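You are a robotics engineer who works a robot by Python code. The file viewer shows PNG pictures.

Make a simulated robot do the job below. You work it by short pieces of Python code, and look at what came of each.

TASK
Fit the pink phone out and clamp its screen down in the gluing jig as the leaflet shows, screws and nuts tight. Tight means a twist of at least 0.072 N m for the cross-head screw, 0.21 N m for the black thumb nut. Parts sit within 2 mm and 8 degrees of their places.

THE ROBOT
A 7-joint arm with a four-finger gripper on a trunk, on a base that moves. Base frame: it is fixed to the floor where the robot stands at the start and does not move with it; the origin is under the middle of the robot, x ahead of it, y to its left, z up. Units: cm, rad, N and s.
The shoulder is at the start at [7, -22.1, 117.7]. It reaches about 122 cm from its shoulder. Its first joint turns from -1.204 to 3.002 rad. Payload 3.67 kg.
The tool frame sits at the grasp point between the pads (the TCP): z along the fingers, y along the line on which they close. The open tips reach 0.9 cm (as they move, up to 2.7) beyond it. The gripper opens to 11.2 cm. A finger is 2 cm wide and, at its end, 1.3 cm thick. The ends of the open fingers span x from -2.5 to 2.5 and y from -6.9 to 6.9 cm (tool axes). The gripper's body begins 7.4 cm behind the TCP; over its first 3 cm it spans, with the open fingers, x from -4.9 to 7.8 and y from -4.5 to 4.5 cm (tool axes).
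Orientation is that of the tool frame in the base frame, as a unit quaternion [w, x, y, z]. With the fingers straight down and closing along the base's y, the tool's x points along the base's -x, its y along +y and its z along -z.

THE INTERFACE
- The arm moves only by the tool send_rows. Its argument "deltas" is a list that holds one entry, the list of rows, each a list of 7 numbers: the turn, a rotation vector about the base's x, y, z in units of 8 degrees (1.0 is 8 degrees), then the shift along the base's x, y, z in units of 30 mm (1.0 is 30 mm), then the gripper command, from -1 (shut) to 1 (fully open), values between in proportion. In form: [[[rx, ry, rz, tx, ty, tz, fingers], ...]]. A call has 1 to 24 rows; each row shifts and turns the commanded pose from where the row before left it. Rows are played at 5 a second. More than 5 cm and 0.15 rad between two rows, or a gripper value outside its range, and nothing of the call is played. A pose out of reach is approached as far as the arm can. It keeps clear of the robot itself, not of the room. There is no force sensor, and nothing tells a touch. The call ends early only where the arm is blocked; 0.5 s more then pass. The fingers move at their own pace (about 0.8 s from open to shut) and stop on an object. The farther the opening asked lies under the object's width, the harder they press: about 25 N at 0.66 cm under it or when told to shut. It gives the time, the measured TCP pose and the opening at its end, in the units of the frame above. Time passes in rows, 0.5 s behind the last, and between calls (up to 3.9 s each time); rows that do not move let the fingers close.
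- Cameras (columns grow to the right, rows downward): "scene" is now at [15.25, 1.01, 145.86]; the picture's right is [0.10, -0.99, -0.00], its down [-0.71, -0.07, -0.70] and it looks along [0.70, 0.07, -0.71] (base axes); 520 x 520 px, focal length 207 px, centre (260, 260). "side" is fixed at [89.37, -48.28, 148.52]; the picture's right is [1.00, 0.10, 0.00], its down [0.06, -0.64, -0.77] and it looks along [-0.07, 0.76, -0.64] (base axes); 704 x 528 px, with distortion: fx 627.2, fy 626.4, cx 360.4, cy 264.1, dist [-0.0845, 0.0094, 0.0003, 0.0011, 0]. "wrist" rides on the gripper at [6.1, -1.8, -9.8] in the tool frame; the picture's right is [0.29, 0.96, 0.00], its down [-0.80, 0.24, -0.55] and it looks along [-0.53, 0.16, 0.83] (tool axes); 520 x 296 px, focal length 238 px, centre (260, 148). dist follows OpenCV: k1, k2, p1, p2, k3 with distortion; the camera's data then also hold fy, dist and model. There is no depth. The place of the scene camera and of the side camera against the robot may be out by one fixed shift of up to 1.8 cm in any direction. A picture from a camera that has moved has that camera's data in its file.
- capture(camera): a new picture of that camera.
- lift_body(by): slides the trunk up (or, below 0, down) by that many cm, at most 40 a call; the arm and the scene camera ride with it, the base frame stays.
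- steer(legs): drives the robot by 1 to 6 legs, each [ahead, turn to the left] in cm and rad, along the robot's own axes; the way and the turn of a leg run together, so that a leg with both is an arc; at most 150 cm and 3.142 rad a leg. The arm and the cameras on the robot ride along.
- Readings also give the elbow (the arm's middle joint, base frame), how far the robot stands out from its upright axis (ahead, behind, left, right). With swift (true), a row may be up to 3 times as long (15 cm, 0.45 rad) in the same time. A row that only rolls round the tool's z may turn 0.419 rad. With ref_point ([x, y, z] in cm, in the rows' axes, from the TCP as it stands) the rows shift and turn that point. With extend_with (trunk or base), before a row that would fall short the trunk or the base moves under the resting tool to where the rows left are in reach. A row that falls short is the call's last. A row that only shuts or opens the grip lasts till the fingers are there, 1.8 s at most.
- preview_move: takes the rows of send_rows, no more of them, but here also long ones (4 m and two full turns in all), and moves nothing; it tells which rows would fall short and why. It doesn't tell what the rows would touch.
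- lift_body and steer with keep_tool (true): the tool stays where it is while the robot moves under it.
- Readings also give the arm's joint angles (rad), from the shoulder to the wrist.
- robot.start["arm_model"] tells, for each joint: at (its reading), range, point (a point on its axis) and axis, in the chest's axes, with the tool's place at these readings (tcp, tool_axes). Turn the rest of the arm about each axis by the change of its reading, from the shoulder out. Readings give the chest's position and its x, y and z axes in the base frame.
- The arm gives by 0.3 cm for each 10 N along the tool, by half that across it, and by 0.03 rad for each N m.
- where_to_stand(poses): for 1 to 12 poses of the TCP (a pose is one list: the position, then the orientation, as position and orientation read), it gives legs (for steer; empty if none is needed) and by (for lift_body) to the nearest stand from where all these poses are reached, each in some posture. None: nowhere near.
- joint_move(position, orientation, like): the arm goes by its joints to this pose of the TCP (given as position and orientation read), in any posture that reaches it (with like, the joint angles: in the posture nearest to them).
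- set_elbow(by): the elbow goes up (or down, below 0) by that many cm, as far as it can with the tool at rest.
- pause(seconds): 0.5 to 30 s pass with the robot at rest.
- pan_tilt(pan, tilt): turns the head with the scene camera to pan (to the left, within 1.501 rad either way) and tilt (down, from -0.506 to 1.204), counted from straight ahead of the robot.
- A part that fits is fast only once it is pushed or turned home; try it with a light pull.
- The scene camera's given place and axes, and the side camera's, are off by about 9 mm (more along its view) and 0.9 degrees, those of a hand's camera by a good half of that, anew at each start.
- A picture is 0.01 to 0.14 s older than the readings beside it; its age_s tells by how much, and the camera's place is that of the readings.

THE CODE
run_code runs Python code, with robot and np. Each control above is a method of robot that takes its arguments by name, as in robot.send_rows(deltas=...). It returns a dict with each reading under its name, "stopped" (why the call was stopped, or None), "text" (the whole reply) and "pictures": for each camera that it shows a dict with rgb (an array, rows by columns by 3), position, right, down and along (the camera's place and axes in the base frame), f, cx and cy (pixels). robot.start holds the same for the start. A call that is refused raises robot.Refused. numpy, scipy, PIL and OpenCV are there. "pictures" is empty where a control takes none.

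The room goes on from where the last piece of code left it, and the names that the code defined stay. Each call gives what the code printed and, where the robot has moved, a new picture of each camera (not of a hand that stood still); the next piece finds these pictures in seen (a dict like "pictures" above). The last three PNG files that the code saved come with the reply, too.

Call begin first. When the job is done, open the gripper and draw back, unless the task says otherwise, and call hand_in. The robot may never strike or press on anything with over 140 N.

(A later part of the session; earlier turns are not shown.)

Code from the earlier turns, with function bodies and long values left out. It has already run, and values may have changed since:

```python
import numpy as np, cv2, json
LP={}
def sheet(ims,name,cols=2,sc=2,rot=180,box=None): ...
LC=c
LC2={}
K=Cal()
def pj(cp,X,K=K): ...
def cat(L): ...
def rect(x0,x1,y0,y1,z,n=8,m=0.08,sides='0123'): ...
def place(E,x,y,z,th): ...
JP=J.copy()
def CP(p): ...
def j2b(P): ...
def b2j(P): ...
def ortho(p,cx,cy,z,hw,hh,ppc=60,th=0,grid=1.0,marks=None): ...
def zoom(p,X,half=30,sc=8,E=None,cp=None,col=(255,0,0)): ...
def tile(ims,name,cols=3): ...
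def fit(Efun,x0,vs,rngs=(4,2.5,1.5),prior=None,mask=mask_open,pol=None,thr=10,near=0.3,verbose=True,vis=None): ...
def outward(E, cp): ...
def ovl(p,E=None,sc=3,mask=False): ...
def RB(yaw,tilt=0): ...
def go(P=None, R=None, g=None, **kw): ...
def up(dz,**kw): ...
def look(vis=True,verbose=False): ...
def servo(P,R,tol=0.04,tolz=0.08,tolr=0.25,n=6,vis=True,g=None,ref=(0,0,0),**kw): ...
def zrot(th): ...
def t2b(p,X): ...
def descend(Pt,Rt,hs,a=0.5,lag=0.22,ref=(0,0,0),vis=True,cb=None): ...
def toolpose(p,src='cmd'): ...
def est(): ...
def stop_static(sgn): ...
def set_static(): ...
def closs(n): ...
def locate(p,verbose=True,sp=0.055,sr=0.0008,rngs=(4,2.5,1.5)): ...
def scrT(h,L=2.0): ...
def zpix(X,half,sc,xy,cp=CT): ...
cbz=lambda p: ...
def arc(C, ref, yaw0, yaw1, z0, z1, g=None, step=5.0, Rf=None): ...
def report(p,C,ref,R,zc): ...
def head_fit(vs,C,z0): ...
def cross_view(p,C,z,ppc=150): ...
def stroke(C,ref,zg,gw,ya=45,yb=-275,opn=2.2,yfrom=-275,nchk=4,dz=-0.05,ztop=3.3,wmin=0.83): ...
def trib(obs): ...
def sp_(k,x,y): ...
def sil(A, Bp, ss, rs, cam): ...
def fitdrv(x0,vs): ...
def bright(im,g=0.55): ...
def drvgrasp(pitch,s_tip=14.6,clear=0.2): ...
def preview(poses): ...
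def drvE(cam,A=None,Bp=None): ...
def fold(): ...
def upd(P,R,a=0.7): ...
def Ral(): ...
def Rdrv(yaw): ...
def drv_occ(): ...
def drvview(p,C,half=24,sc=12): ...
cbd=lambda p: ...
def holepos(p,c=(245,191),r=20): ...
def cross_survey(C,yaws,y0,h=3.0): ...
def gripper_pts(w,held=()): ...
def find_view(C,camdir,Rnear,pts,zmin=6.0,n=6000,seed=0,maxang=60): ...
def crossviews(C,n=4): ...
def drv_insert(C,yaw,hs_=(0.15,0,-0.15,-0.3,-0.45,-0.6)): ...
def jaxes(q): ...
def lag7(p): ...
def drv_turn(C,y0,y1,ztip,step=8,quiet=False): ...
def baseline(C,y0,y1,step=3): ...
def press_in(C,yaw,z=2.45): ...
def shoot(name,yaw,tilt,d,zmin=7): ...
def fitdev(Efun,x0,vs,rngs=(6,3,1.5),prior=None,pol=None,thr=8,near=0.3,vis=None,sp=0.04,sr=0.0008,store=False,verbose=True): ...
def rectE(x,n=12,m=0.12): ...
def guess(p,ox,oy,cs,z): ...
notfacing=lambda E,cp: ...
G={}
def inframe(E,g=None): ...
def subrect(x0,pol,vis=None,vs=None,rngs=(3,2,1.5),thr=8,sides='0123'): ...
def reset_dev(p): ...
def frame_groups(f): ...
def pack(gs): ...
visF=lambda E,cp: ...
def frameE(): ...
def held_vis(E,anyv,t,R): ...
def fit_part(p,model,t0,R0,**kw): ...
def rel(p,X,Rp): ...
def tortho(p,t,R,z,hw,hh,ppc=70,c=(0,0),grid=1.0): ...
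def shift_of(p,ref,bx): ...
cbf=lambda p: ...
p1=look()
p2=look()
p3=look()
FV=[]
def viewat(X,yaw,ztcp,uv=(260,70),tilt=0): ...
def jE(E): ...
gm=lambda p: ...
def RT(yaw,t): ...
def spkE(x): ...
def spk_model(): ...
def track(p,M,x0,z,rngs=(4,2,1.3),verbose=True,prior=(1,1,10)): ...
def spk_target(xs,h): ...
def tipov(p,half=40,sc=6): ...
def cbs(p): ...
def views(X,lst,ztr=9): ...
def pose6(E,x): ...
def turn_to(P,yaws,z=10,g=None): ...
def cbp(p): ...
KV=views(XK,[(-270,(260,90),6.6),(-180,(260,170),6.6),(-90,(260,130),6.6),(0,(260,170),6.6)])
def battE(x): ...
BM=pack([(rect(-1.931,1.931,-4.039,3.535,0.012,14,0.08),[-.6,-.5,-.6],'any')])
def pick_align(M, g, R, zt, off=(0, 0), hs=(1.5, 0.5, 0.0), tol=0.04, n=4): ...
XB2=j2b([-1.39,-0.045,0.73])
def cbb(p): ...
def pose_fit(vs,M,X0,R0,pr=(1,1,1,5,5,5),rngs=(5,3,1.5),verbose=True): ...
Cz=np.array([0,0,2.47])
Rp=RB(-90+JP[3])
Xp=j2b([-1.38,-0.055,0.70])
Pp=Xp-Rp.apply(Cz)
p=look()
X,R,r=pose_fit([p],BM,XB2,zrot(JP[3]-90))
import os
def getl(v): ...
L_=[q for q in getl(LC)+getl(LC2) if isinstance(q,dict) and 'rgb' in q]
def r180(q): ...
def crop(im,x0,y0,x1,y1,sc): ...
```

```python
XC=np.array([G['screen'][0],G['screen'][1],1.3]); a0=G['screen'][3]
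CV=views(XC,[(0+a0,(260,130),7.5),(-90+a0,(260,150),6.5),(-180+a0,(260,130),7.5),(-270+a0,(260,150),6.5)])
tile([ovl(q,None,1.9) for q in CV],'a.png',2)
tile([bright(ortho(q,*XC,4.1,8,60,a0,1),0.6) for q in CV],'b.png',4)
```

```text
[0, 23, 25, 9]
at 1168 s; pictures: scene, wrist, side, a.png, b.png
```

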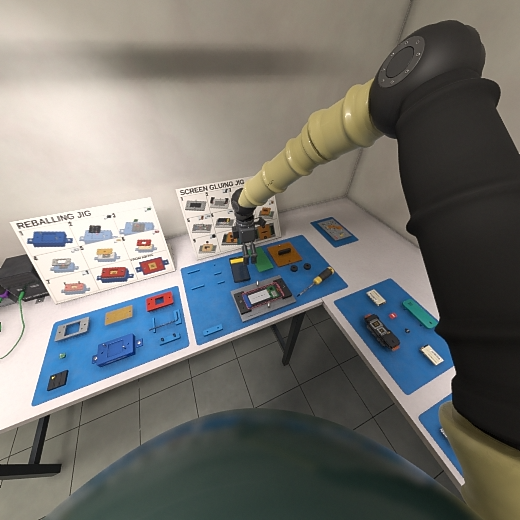

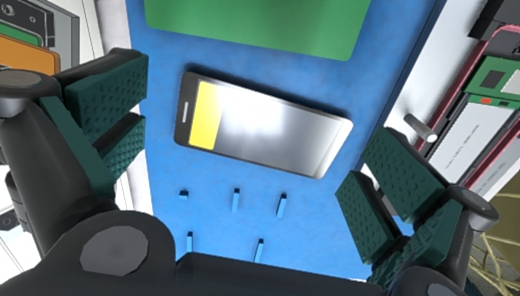

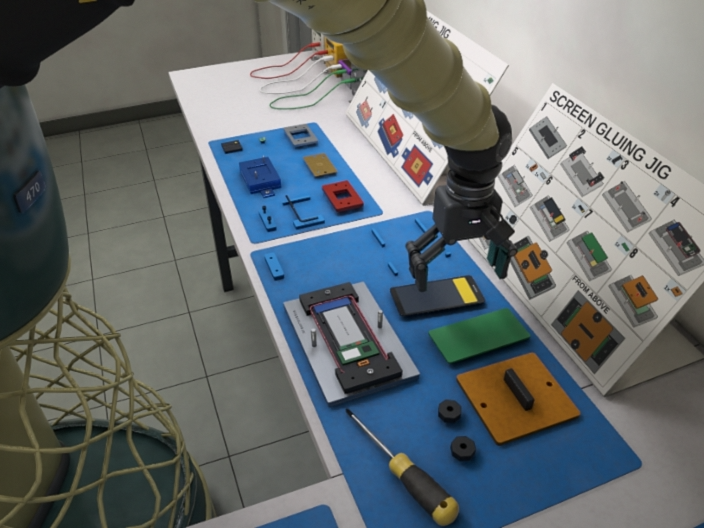

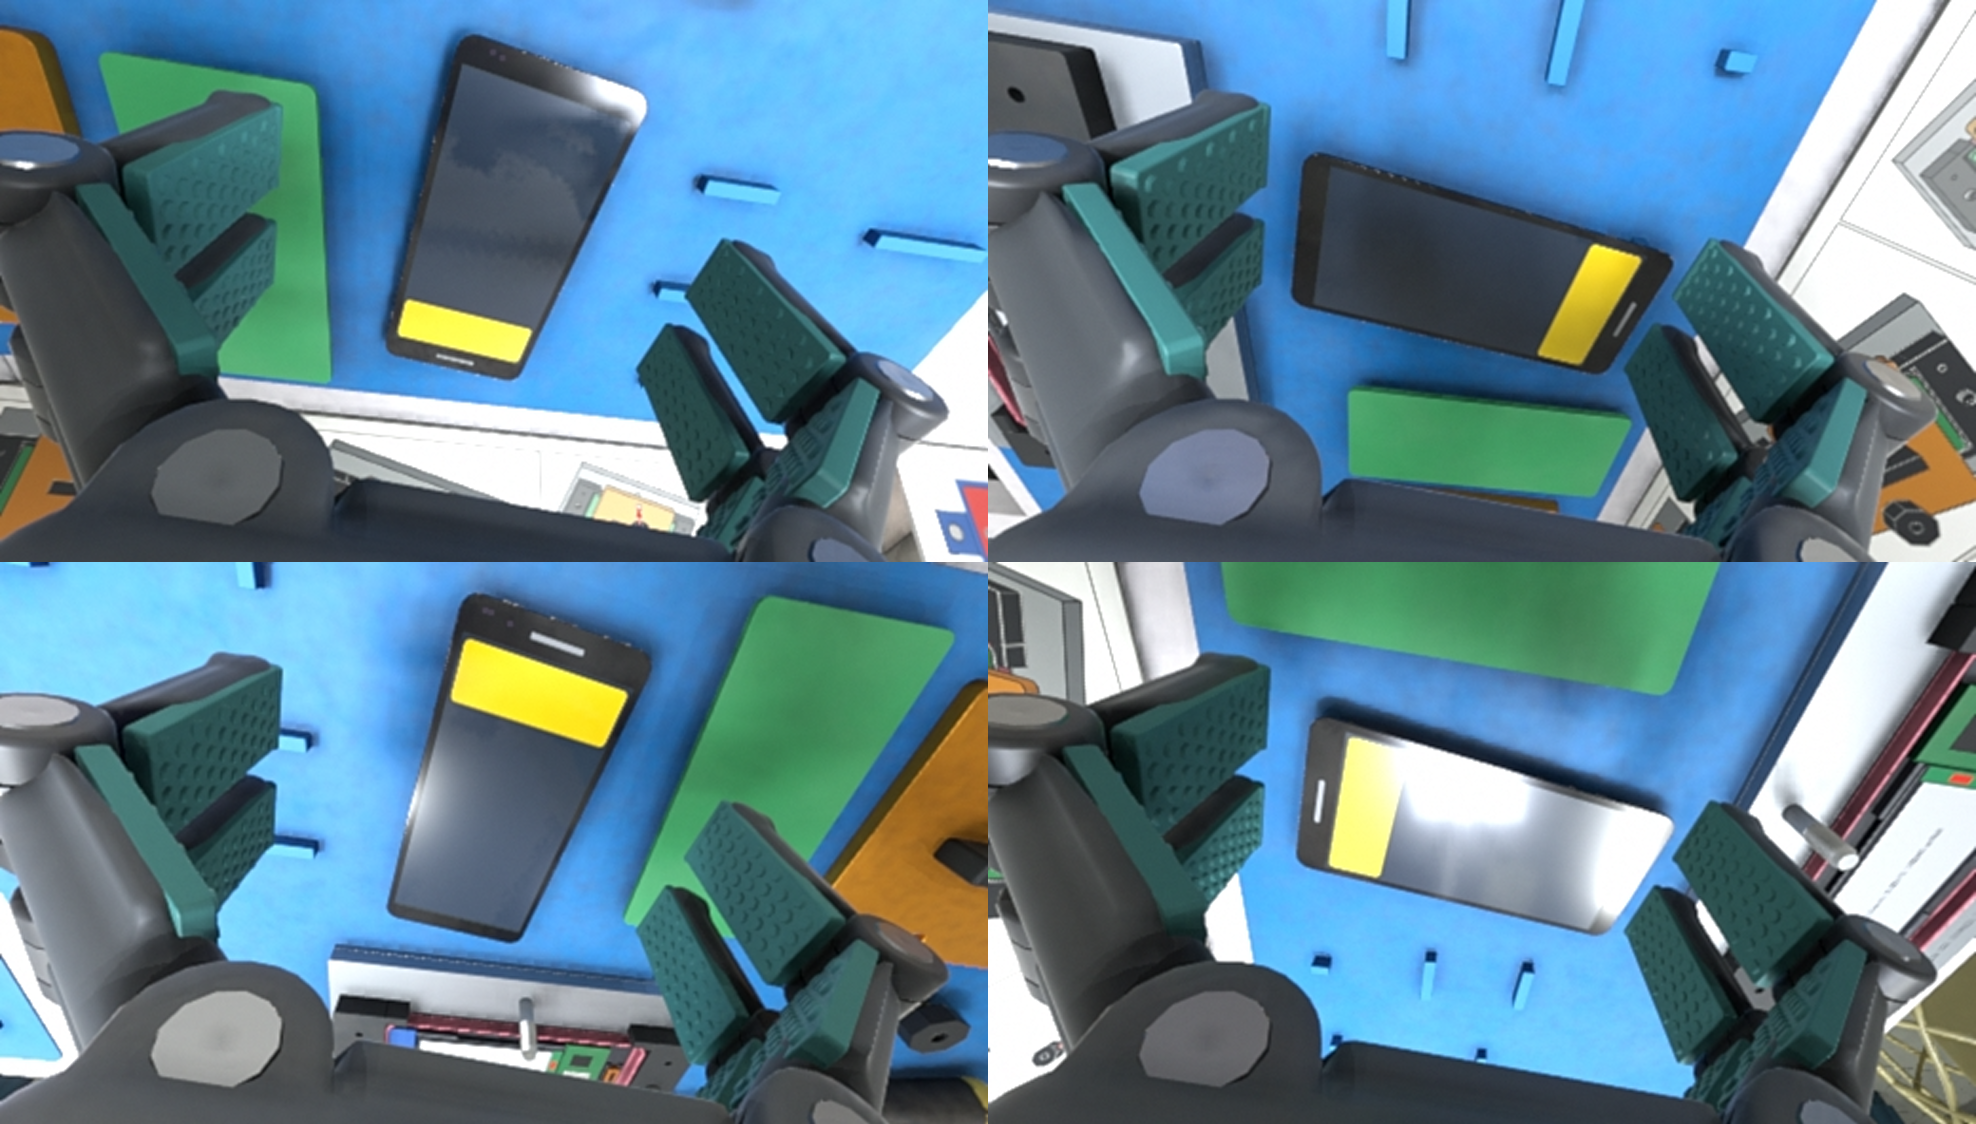

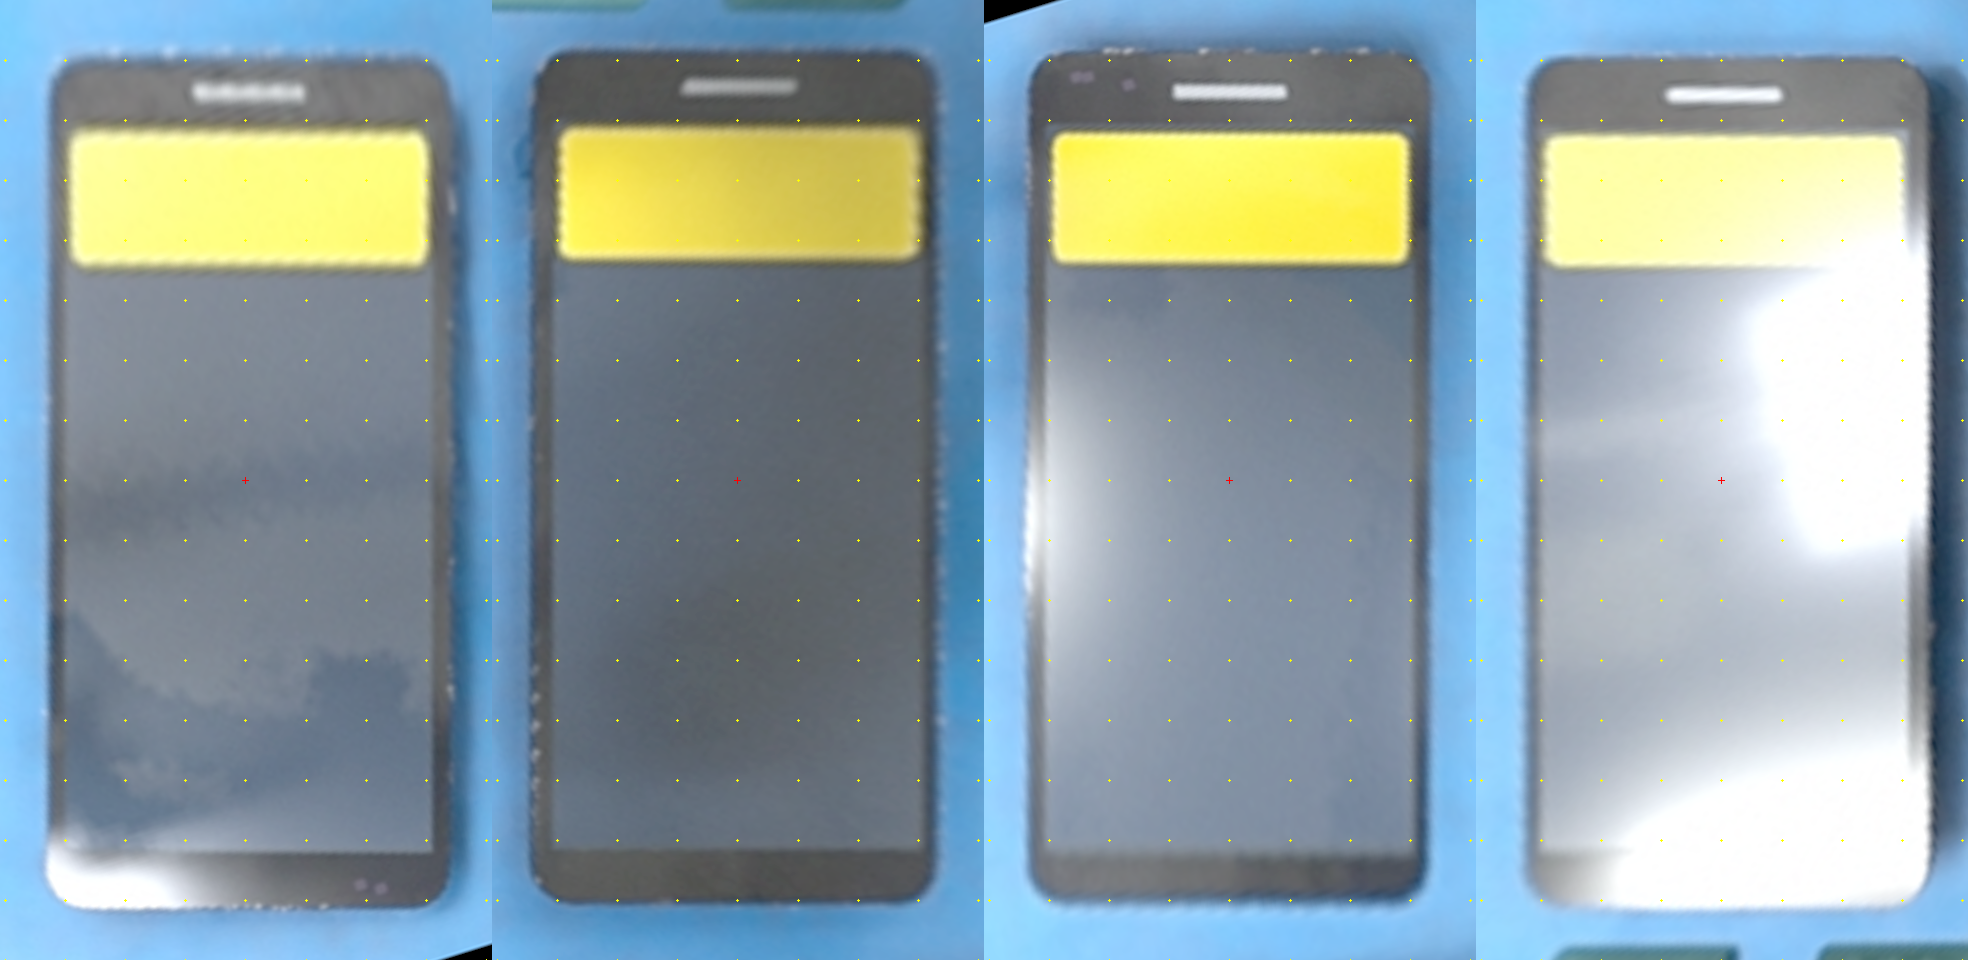

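```python
def scrgroups(x): # cx,cy,z,th,hx,hy, yellow hx,y0,y1, thickness
    return [(rect(-x[4],x[4],-x[5],x[5],0,14,0.1),[-.2,.4,.9],'away'),(rect(-x[6],x[6],x[7],x[8],0,10,0.15),[-.7,-.7,0.1],'any')]
E_,pol_,anyv_=pack(scrgroups([0,0,0,0,3.35,7.1,2.97,3.6,5.78]))
f=lambda x:place(pack(scrgroups(x))[0],*x[:4])
xs_=fitdev(f,[*XC[:2],1.3,a0,3.35,7.1,2.97,3.6,5.78],CV,rngs=(3,2,1.3),pol=pol_,vis=lambda E,cp:anyv_|(outward(E,cp)<0.3),store=True); print(xs_)
fb=lambda x:place(rect(-xs_[4],xs_[4],-xs_[5],xs_[5],x[0],14,0.1),*xs_[:4])
th_=fit(fb,[-0.2],CV,rngs=(2,1.5),mask=gm,pol=[-.2,.4,.9],vis=lambda E,cp:outward(E,cp)>2.5); print(th_)
ims=[]
for q in CV:
    E=np.vstack([f(xs_)[0],fb(th_)[0]])
    for c in ([3.3,5.5],[-3.3,-5.5]):
        X=place((np.array([[c[0],c[1],0]]),np.zeros((1,3))),*xs_[:4])[0][0]; ims.append(bright(zoom(q,X,24,10,E)))
tile(ims,'a.png',4)
```

```text
fit [-3.698 17.806  1.281 -8.669  3.346  7.132  2.981  3.651  5.818] n [75, 82, 82, 75] med px 0.08
[-3.698 17.806  1.281 -8.669  3.346  7.132  2.981  3.651  5.818]
fit [-0.341] n [0, 14, 0, 0] med px 0.07
[-0.341]
at 1168 s; pictures: a.png
```

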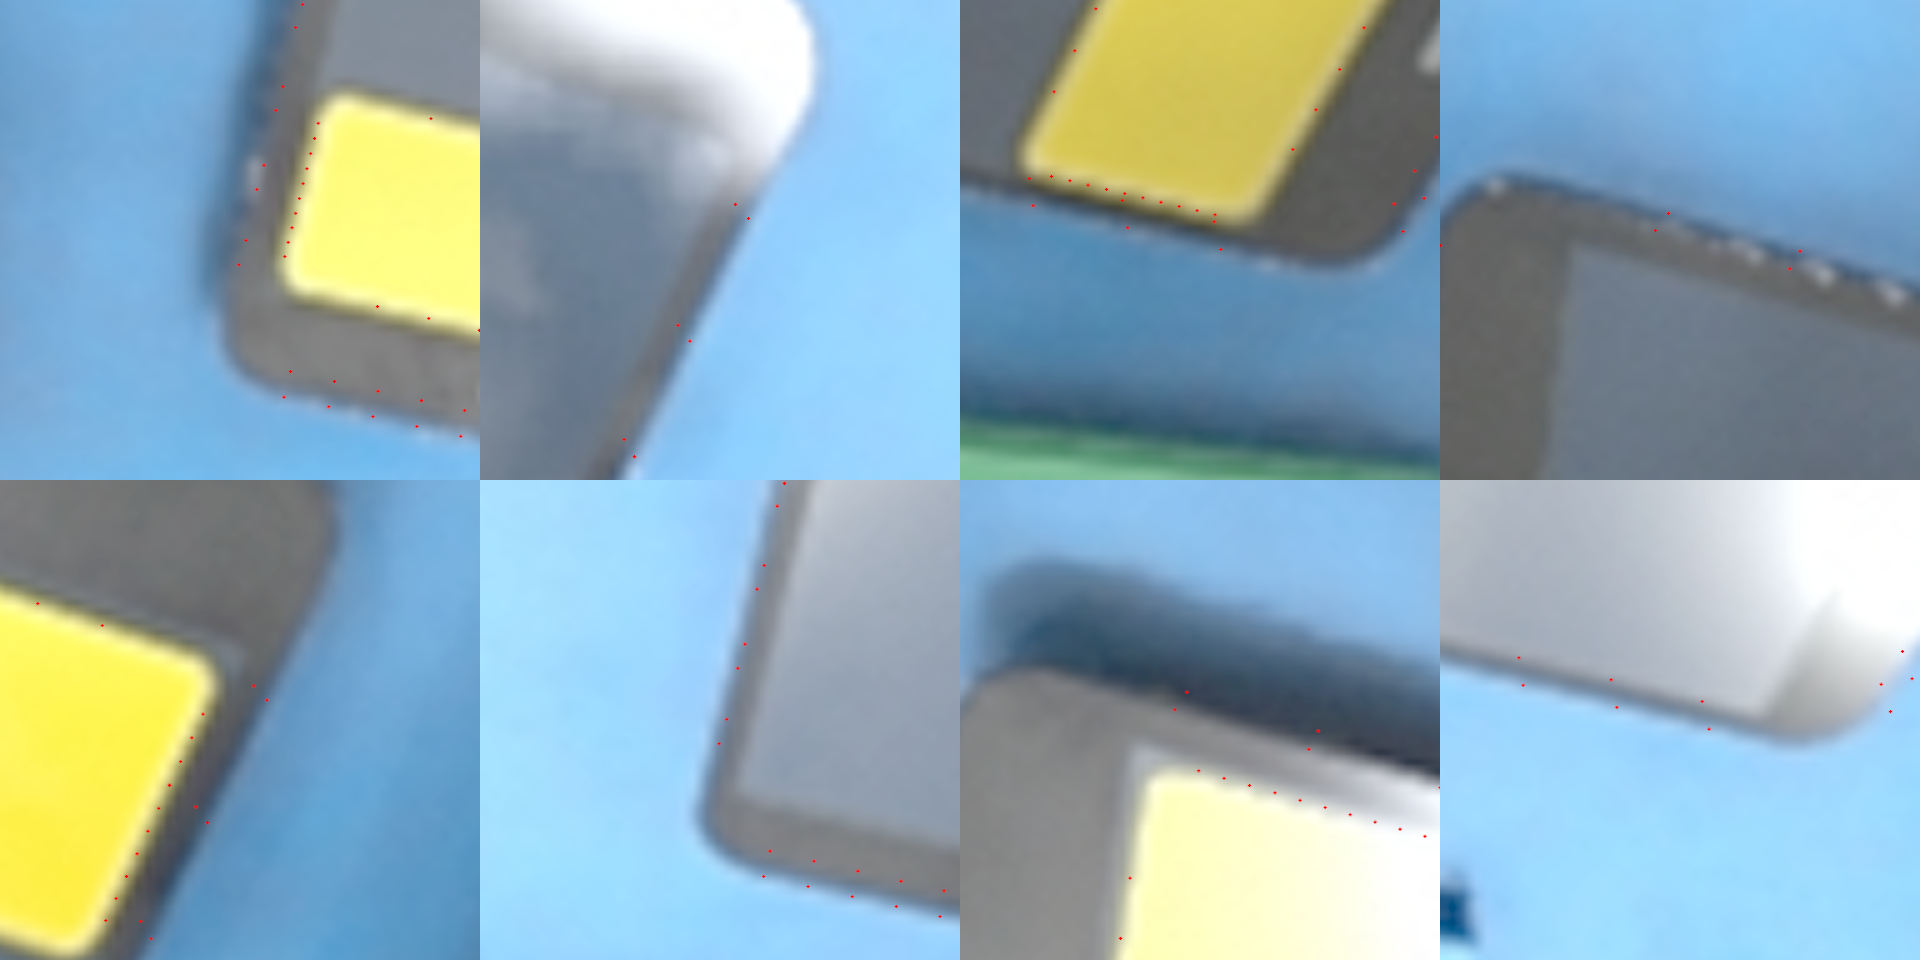

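```python
def rimE(x): # cx,cy,th,z,outer hx,hy, wall
    E=cat([rect(-x[4],x[4],-x[5],x[5],0,16,0.1),rect(-x[4]+x[6],x[4]-x[6],-x[5]+x[6],x[5]-x[6],0,16,0.1)])
    return jE(place(E,x[0],x[1],x[3],x[2]))
isin=np.r_[np.zeros(64,bool),np.ones(64,bool)]
def rimvis(E,cp):
    o=outward(E,cp); v=np.where(isin,o>-0.3,o<0.3); J_=b2j(E[0]); cj=b2j(cp[0])
    endw=np.abs(J_[:,0])>7.0
    v&=~(endw&isin&((np.abs(cj[0])-7.35)*np.sign(cj[0])*np.sign(J_[:,0])>0.55*(cj[2]-1)))
    v&=~(~endw&(np.abs(J_[:,0])>6.0))
    return v
polr=np.where(isin[:,None],np.array([0.9,0.1,0.3]),np.array([-0.6,0.65,0.4]))
AV=FV+KV+[p1,p2,p3]
xr=fit(rimE,[0,-0.04,0.27,0.96,7.3,3.57,0.18],AV,rngs=(2,1.3),mask=gm,pol=polr,vis=rimvis); print(xr)
for q in AV:
    x=fit(lambda x:rimE(np.r_[x,xr[3:]]),xr[:3],[q],rngs=(2,1.3),mask=gm,pol=polr,vis=rimvis,prior=[0.1,0.1,0.5])
ims=[]
for q,c in ((FV[3],[7.1,2]),(FV[1],[7.1,2]),(FV[0],[4,3.4]),(FV[2],[5,3.4]),(p1,[-7.1,2]),(p3,[-7.1,-2]),(p1,[-5,-3.4]),(FV[3],[-7,1])):
    E=rimE(xr); v=rimvis(E,CP(q)); ims.append(bright(zoom(q,j2b([*c,0.96]),24,10,E[0][v],col=(0,255,0)),0.7))
tile(ims,'a.png',4)
```

```text
fit [-0.018 -0.046  0.275  0.769  7.324  3.533  0.211] n [59, 9, 10, 48, 22, 39, 63, 37, 48, 33, 32, 36, 50, 56, 57] med px 0.32
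[-0.018 -0.046  0.275  0.769  7.324  3.533  0.211]
fit [-0.078 -0.046  0.339] n [59] med px 0.11
fit [-0.111 -0.105  0.332] n [25] med px 0.07
fit [ 0.111 -0.112  0.32 ] n [26] med px 0.08
fit [-0.008 -0.025  0.35 ] n [48] med px 0.18
fit [-0.017 -0.065  0.4  ] n [22] med px 0.07
fit [-0.096 -0.079  0.378] n [39] med px 0.12
fit [-0.061 -0.044  0.298] n [67] med px 0.19
fit [-0.009 -0.035  0.429] n [37] med px 0.07
fit [ 0.003 -0.04   0.179] n [48] med px 0.10
fit [-0.102 -0.042  0.34 ] n [37] med px 0.15
fit [-0.088 -0.095  0.335] n [33] med px 0.14
fit [-0.021 -0.048  0.335] n [36] med px 0.09
fit [-0.012 -0.042  0.405] n [52] med px 0.21
fit [-0.014 -0.091  0.449] n [58] med px 0.17
fit [ 0.    -0.06  -0.034] n [57] med px 0.38
at 1168 s; pictures: a.png
```

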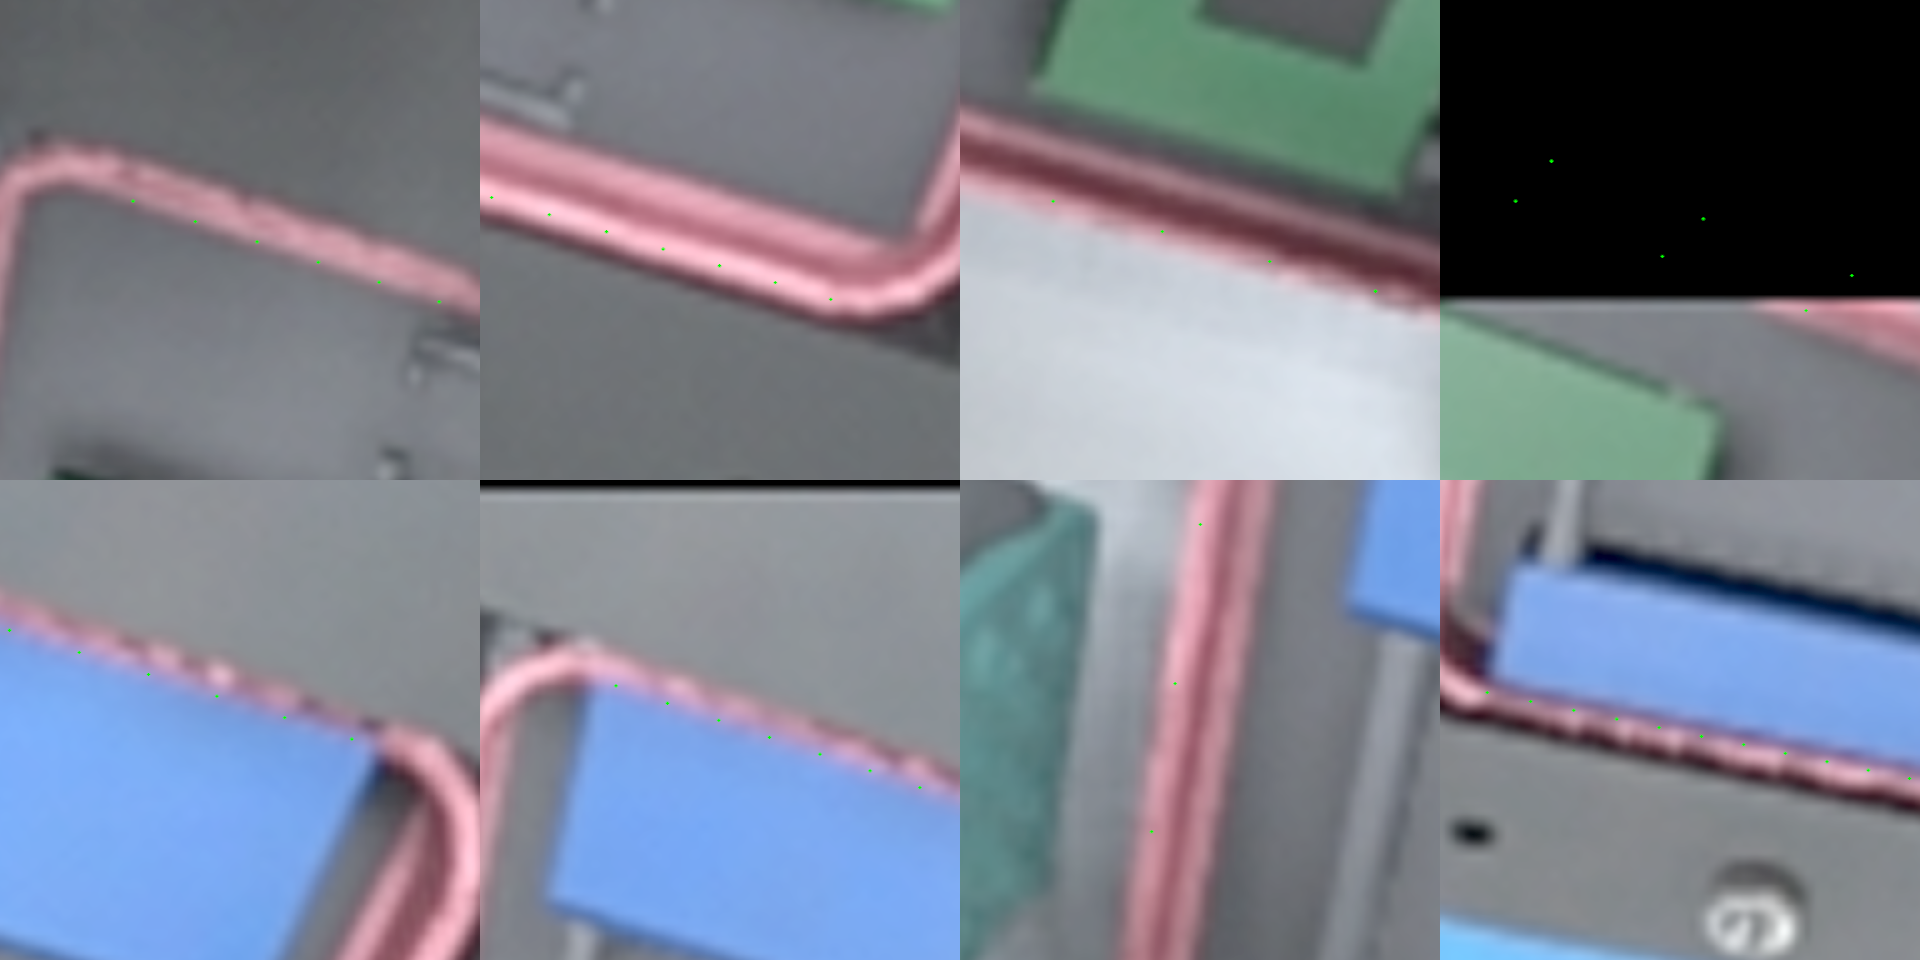

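```python
def camat(xy,yaw,z):
    R=RB(yaw); P=np.r_[xy,0]-R.apply(K.t); P[2]=z; return P,R
WV=[]
for xy,yaw in (([11,3.45],-270),([11,-3.5],-270),([7.22,7],-180),([-7.22,7],-180),([-11,3.4],-90),([-11,-3.55],-90)):
    P,R=camat(j2b([*xy,0])[:2],yaw,7.0); go(np.r_[P[:2],9],R); p=servo(P,R,tol=0.12,tolz=0.5,tolr=1,n=3,v=1.5); WV.append(p); go(np.r_[P[:2],9],v=2)
def prof(p,c,axis,L,z=0.96):
    ts=np.linspace(-0.5,0.5,101); out=[]
    for s in L:
        acc=0
        for ds in np.linspace(-0.7,0.7,15):
            X=np.zeros((101,3)); X[:,axis]=c+ts; X[:,1-axis]=s+ds; X[:,2]=z; uv=pj(CP(p),j2b(X)).astype(np.float32)
            acc=acc+cv2.remap(p['rgb'].astype(np.float32),uv[None,:,0],uv[None,:,1],cv2.INTER_LINEAR)[0]
        acc/=15; pk=acc[:,0]-0.5*(acc[:,1]+acc[:,2]); pk=np.clip(pk-0.35*pk.max(),0,None); out.append((round(s,1),round(c+(pk*ts).sum()/pk.sum(),3),round((pk>0.23*pk.max()).sum()*0.01,2)))
    return out
print(prof(WV[0],3.45,1,[5,2,-1,-4])); print(prof(WV[1],-3.5,1,[5,2,-1,-4])); print(prof(WV[2],7.2,0,[2,0,-2])); print(prof(WV[3],-7.2,0,[2,0,-2])); print(prof(WV[4],3.4,1,[-5,-2,1,4])); print(prof(WV[5],-3.5,1,[-5,-2,1,4]))
tile([bright(ortho(q,*j2b([0,0,0.96]),8,4.2,60,JP[3],1)) for q in WV],'a.png',2)
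```

```text
servo 0 OK P [4.453 2.831 7.027] e [-0.046  0.075  0.027] er [ 0.051 -0.114 -0.192] n 163 grip 11.21
servo 0 OK P [ 4.439 -4.179  6.783] e [-0.025  0.016 -0.217] er [ 0.043 -0.115 -0.143] n 110 grip 11.21
servo 0 OK P [8.707 2.02  7.03 ] e [ 0.03  -0.006  0.03 ] er [-0.118 -0.13   0.103] n 84 grip 11.21
servo 1 OK P [-5.787  2.054  6.922] e [-0.024 -0.043 -0.078] er [-0.097 -0.148  0.073] n 107 grip 11.21
servo 1 OK P [-5.293  6.469  7.073] e [-0.03   0.014  0.073] er [ 0.012  0.244 -0.049] n 102 grip 11.21
servo 1 OK P [-5.199 -0.537  7.141] e [ 0.099 -0.042  0.141] er [-0.236 -0.139  0.003] n 161 grip 11.21
[(5, np.float64(3.406), np.float64(0.24)), (2, np.float64(3.38), np.float64(0.25)), (-1, np.float64(3.364), np.float64(0.26)), (-4, np.float64(3.358), np.float64(0.29))]
[(5, np.float64(-3.461), np.float64(0.23)), (2, np.float64(-3.467), np.float64(0.26)), (-1, np.float64(-3.472), np.float64(0.27)), (-4, np.float64(-3.489), np.float64(0.29))]
[(2, np.float64(7.174), np.float64(0.31)), (0, np.float64(7.147), np.float64(0.34)), (-2, np.float64(7.188), np.float64(0.32))]
[(2, np.float64(-7.278), np.float64(0.13)), (0, np.float64(-7.278), np.float64(0.15)), (-2, np.float64(-7.272), np.float64(0.16))]
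[(-5, np.float64(3.361), np.float64(0.25)), (-2, np.float64(3.382), np.float64(0.29)), (1, np.float64(3.4), np.float64(0.31)), (4, np.float64(3.421), np.float64(0.33))]
[(-5, np.float64(-3.497), np.float64(0.28)), (-2, np.float64(-3.483), np.float64(0.29)), (1, np.float64(-3.481), np.float64(0.31)), (4, np.float64(-3.454), np.float64(0.33))]
at 1192 s; pictures: scene, wrist, side, a.png
```

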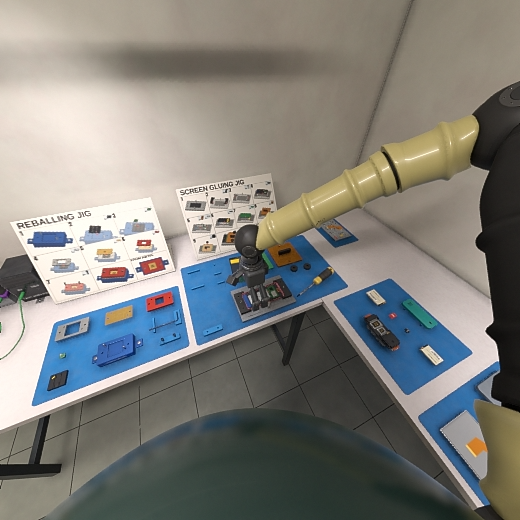

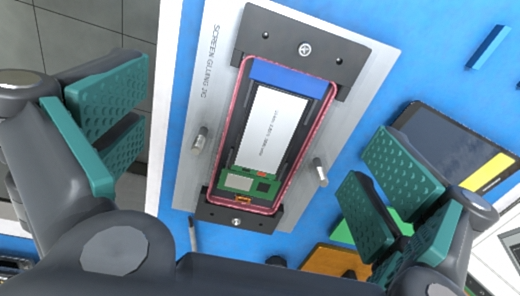

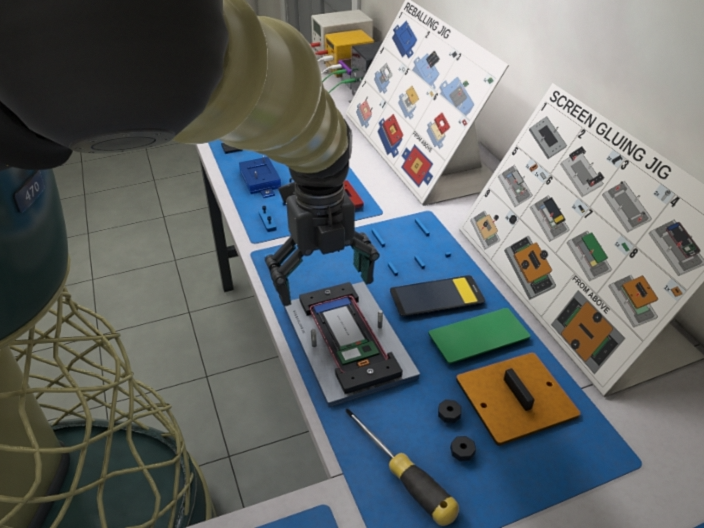

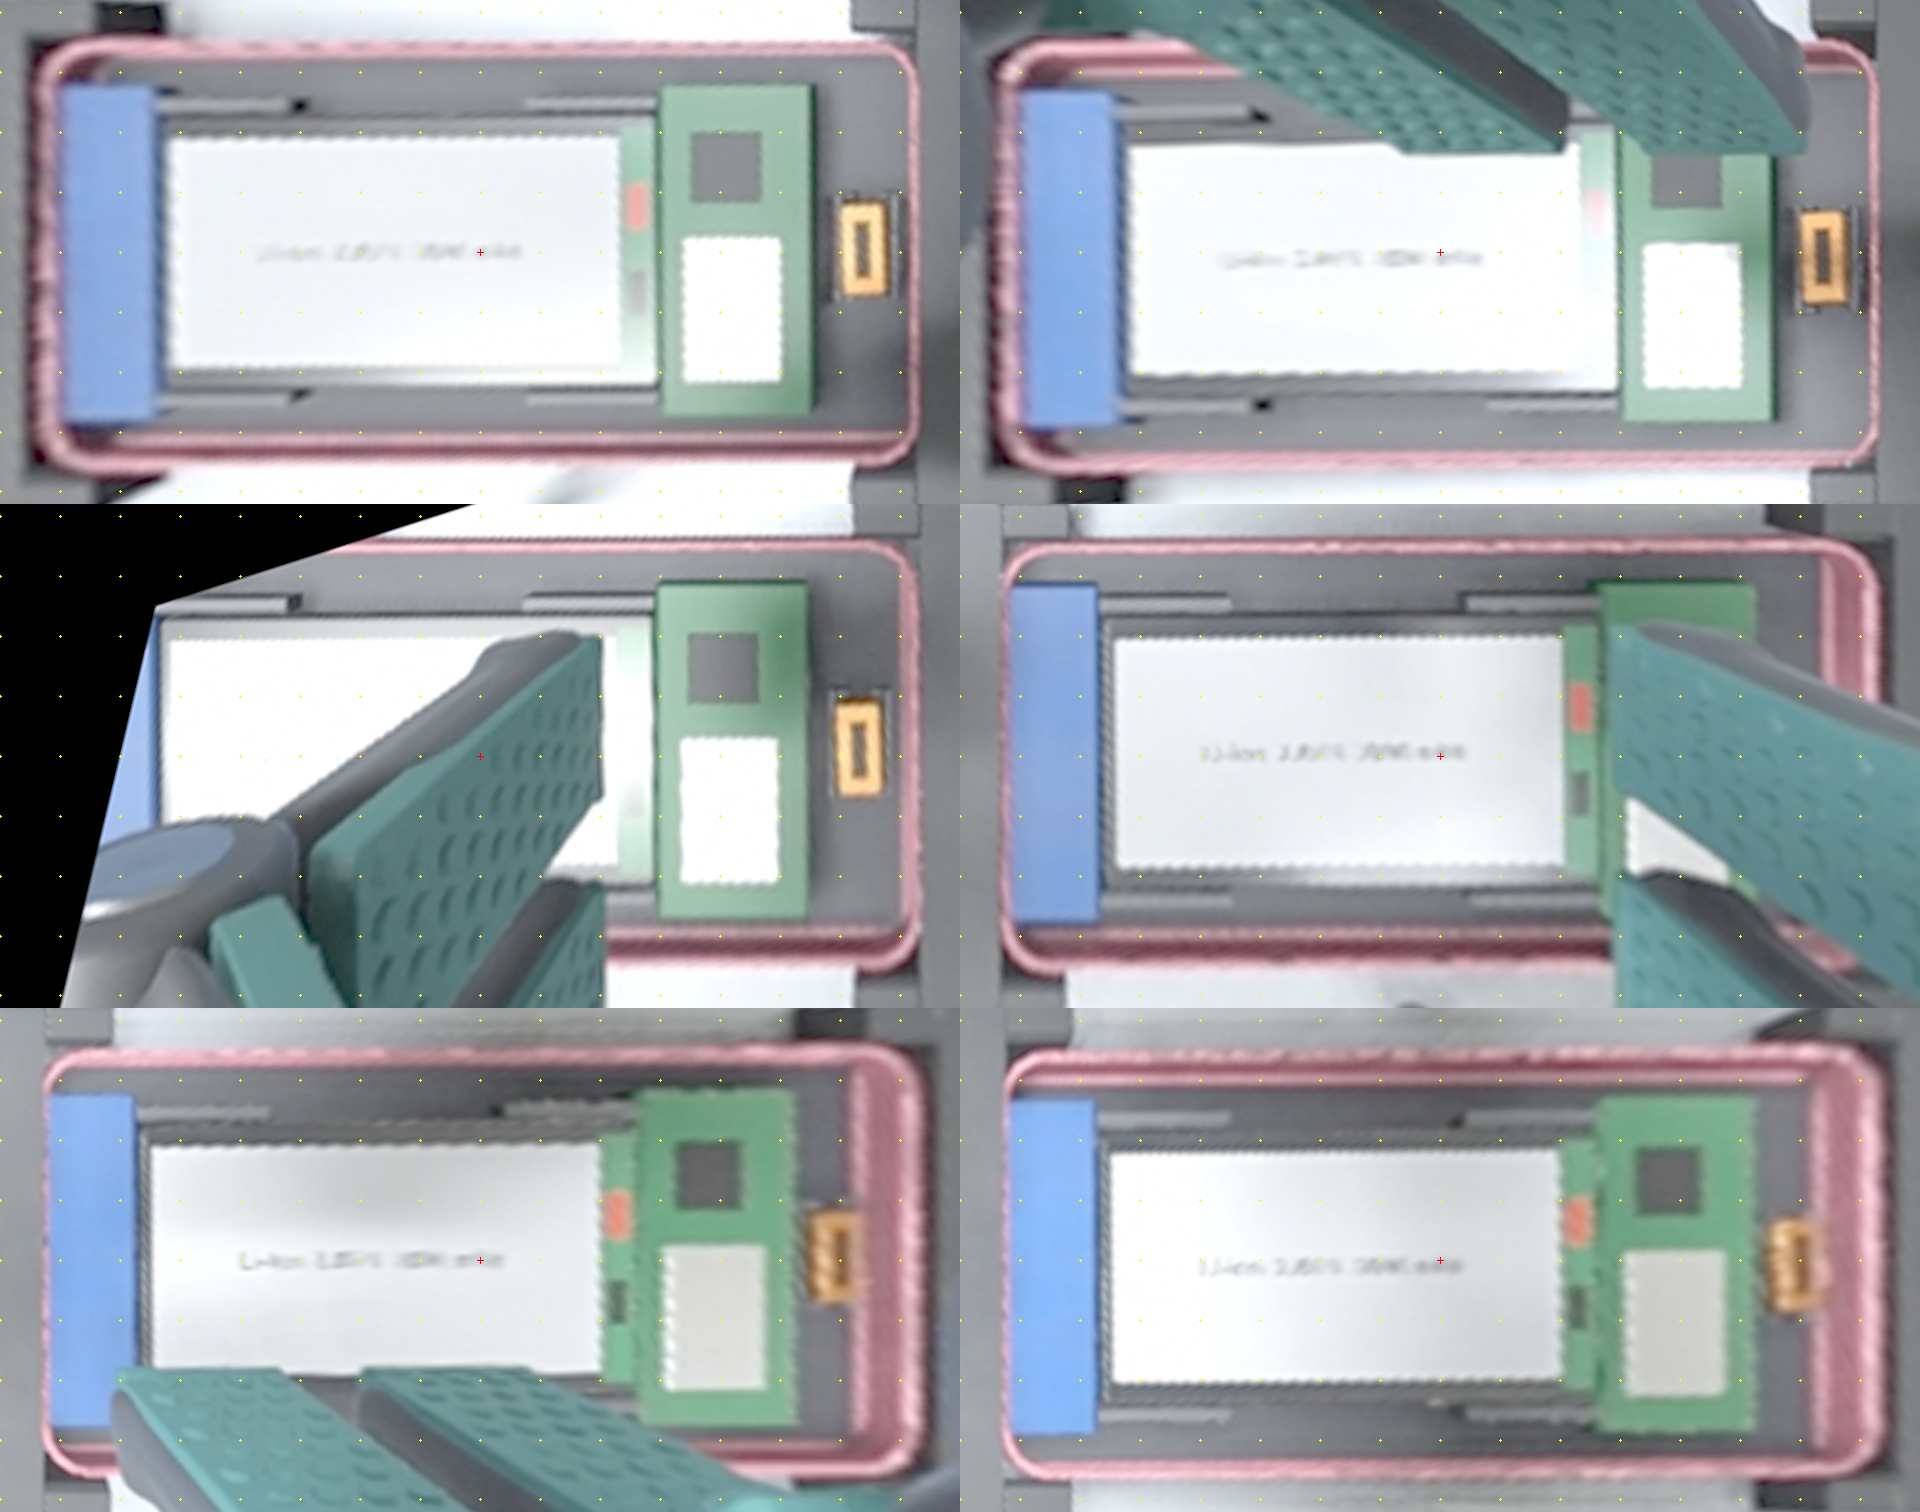

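```python
def tipz(w): return 2.7-5.43+np.sqrt(5.43**2-(w/2-1.565)**2)
G['screen']=np.array([xs_[0],xs_[1],1.29,xs_[3],3.346,7.132])
CM=pack([(rect(-3.346,3.346,-7.132,7.132,0,16,0.08,'123'),[-.2,.4,.9],'away'),(rect(-3.346,3.346,-7.132,7.132,-0.12,12,0.14,'0'),[-.2,.4,.9],'any'),(rect(-2.981,2.981,3.651,5.818,0,10,0.15),[-.7,-.7,0.1],'any')])
Rc=RB(G['screen'][3]); ZT=1.29-0.22+tipz(6.64); print(ZT)
Pq=np.r_[G['screen'][:2],0]+zrot(G['screen'][3]).apply([0,-3.2,0])
go(np.r_[Pq[:2],9],Rc,g=7.8); p=look(); upd(p['P'],p['R'])
p,xs=pick_align(CM,G['screen'],Rc,ZT,off=(0,-3.2),n=6)
print(pose_fit([p],CM,[xs[0],xs[1],1.29],zrot(xs[2]),rngs=(2,1.3)))
tile([ovl(p,place(CM[0],xs[0],xs[1],1.29,xs[2])[0],3)],'a.png',1)
```

```text
3.478567407361706
h 1.5 3 True e [ 0.013 -0.062  0.087] er [ 0.119 -0.034  0.24 ] xs [-3.742 17.899 -8.751] n 3
h 0.5 5 False e [-0.118  0.048 -0.005] er [ 0.167 -0.042  0.081] xs [-3.768 17.857 -8.611] n 3
h 0.0 5 False e [-0.053 -0.062 -0.033] er [-0.022 -0.348  0.066] xs [-3.773 17.839 -8.584] n 4
fit [-3.775 17.848  1.306 -0.36  -0.103 -0.   ] n [93] med px 0.13
(array([-3.775, 17.848,  1.306]), Rotation.from_matrix(array([[ 0.989,  0.149, -0.002],
                            [-0.149,  0.989,  0.006],
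                            [ 0.003, -0.006,  1.   ]])), array([-0.36 , -0.103, -0.   ]))
at 1205 s; pictures: scene, wrist, side, a.png
```

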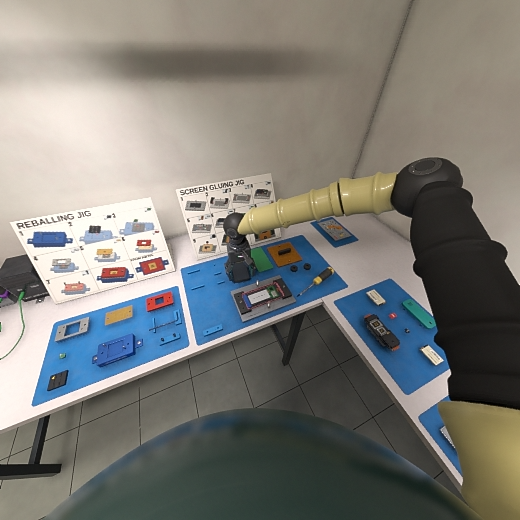

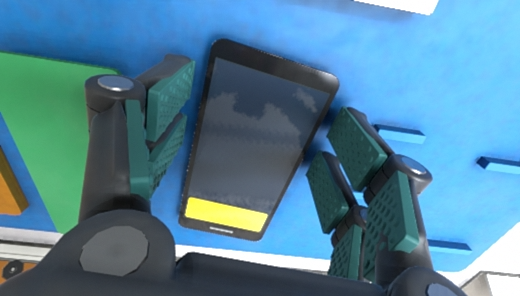

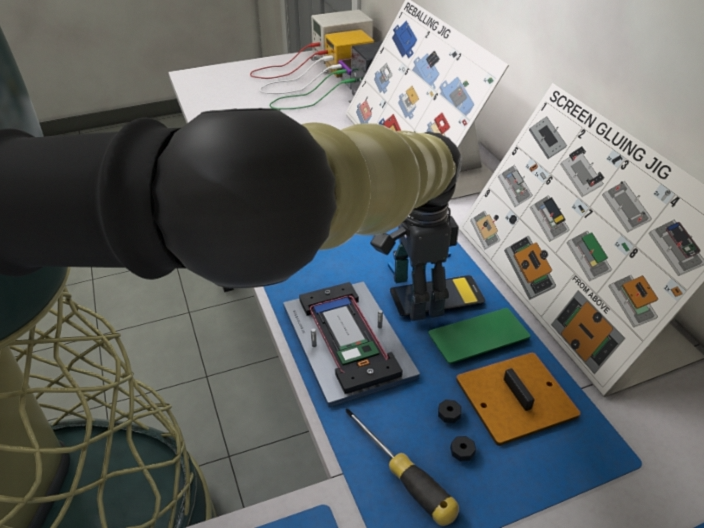

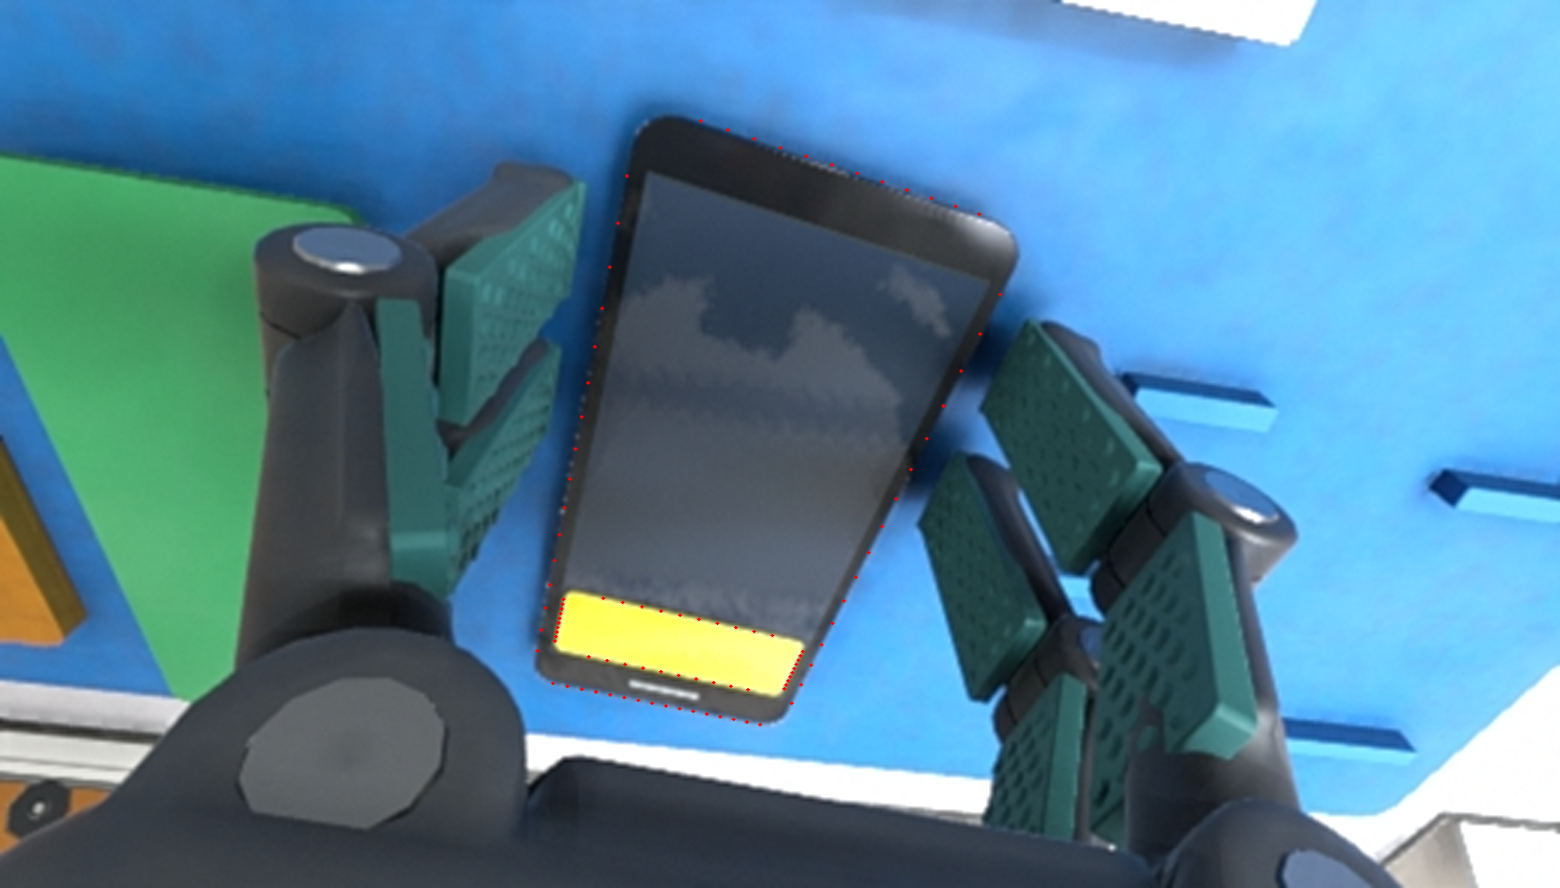

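```python
ims=[]
ht0,hR0=rel(p,[xs[0],xs[1],1.3],zrot(xs[2])); print(ht0,hR0.as_euler('xyz',degrees=True))
go(g=6.2,hold=3); p=look(); print(p['grip'],p['P']); ims.append(ovl(p,None,1.9))
t1,R1=fit_part(p,CM,ht0,hR0,sp=0.1,sr=0.02,rngs=(3,2,1.3))
up(0.4,v=0.3); p=look(); print(p['grip'],p['P']); ims.append(ovl(p,None,1.9))
t2,R2=fit_part(p,CM,ht0,hR0,sp=0.1,sr=0.02,rngs=(3,2,1.3))
tile(ims,'a.png',2)
```

```text
[-3.268 -0.034  2.148] [179.969  -0.347 -89.934]
6.18 [-4.299 14.606  3.679]
held t [-3.311 -0.031  2.372] dt [-0.043  0.003  0.224] dr [ 0.303  0.189 -0.102] n 77 0 med 0.13
6.18 [-4.265 14.605  3.771]
held t [-3.303  0.016  2.478] dt [-0.035  0.05   0.33 ] dr [ 0.099  0.246 -0.083] n 80 0 med 0.13
at 1207 s; pictures: scene, wrist, side, a.png
```

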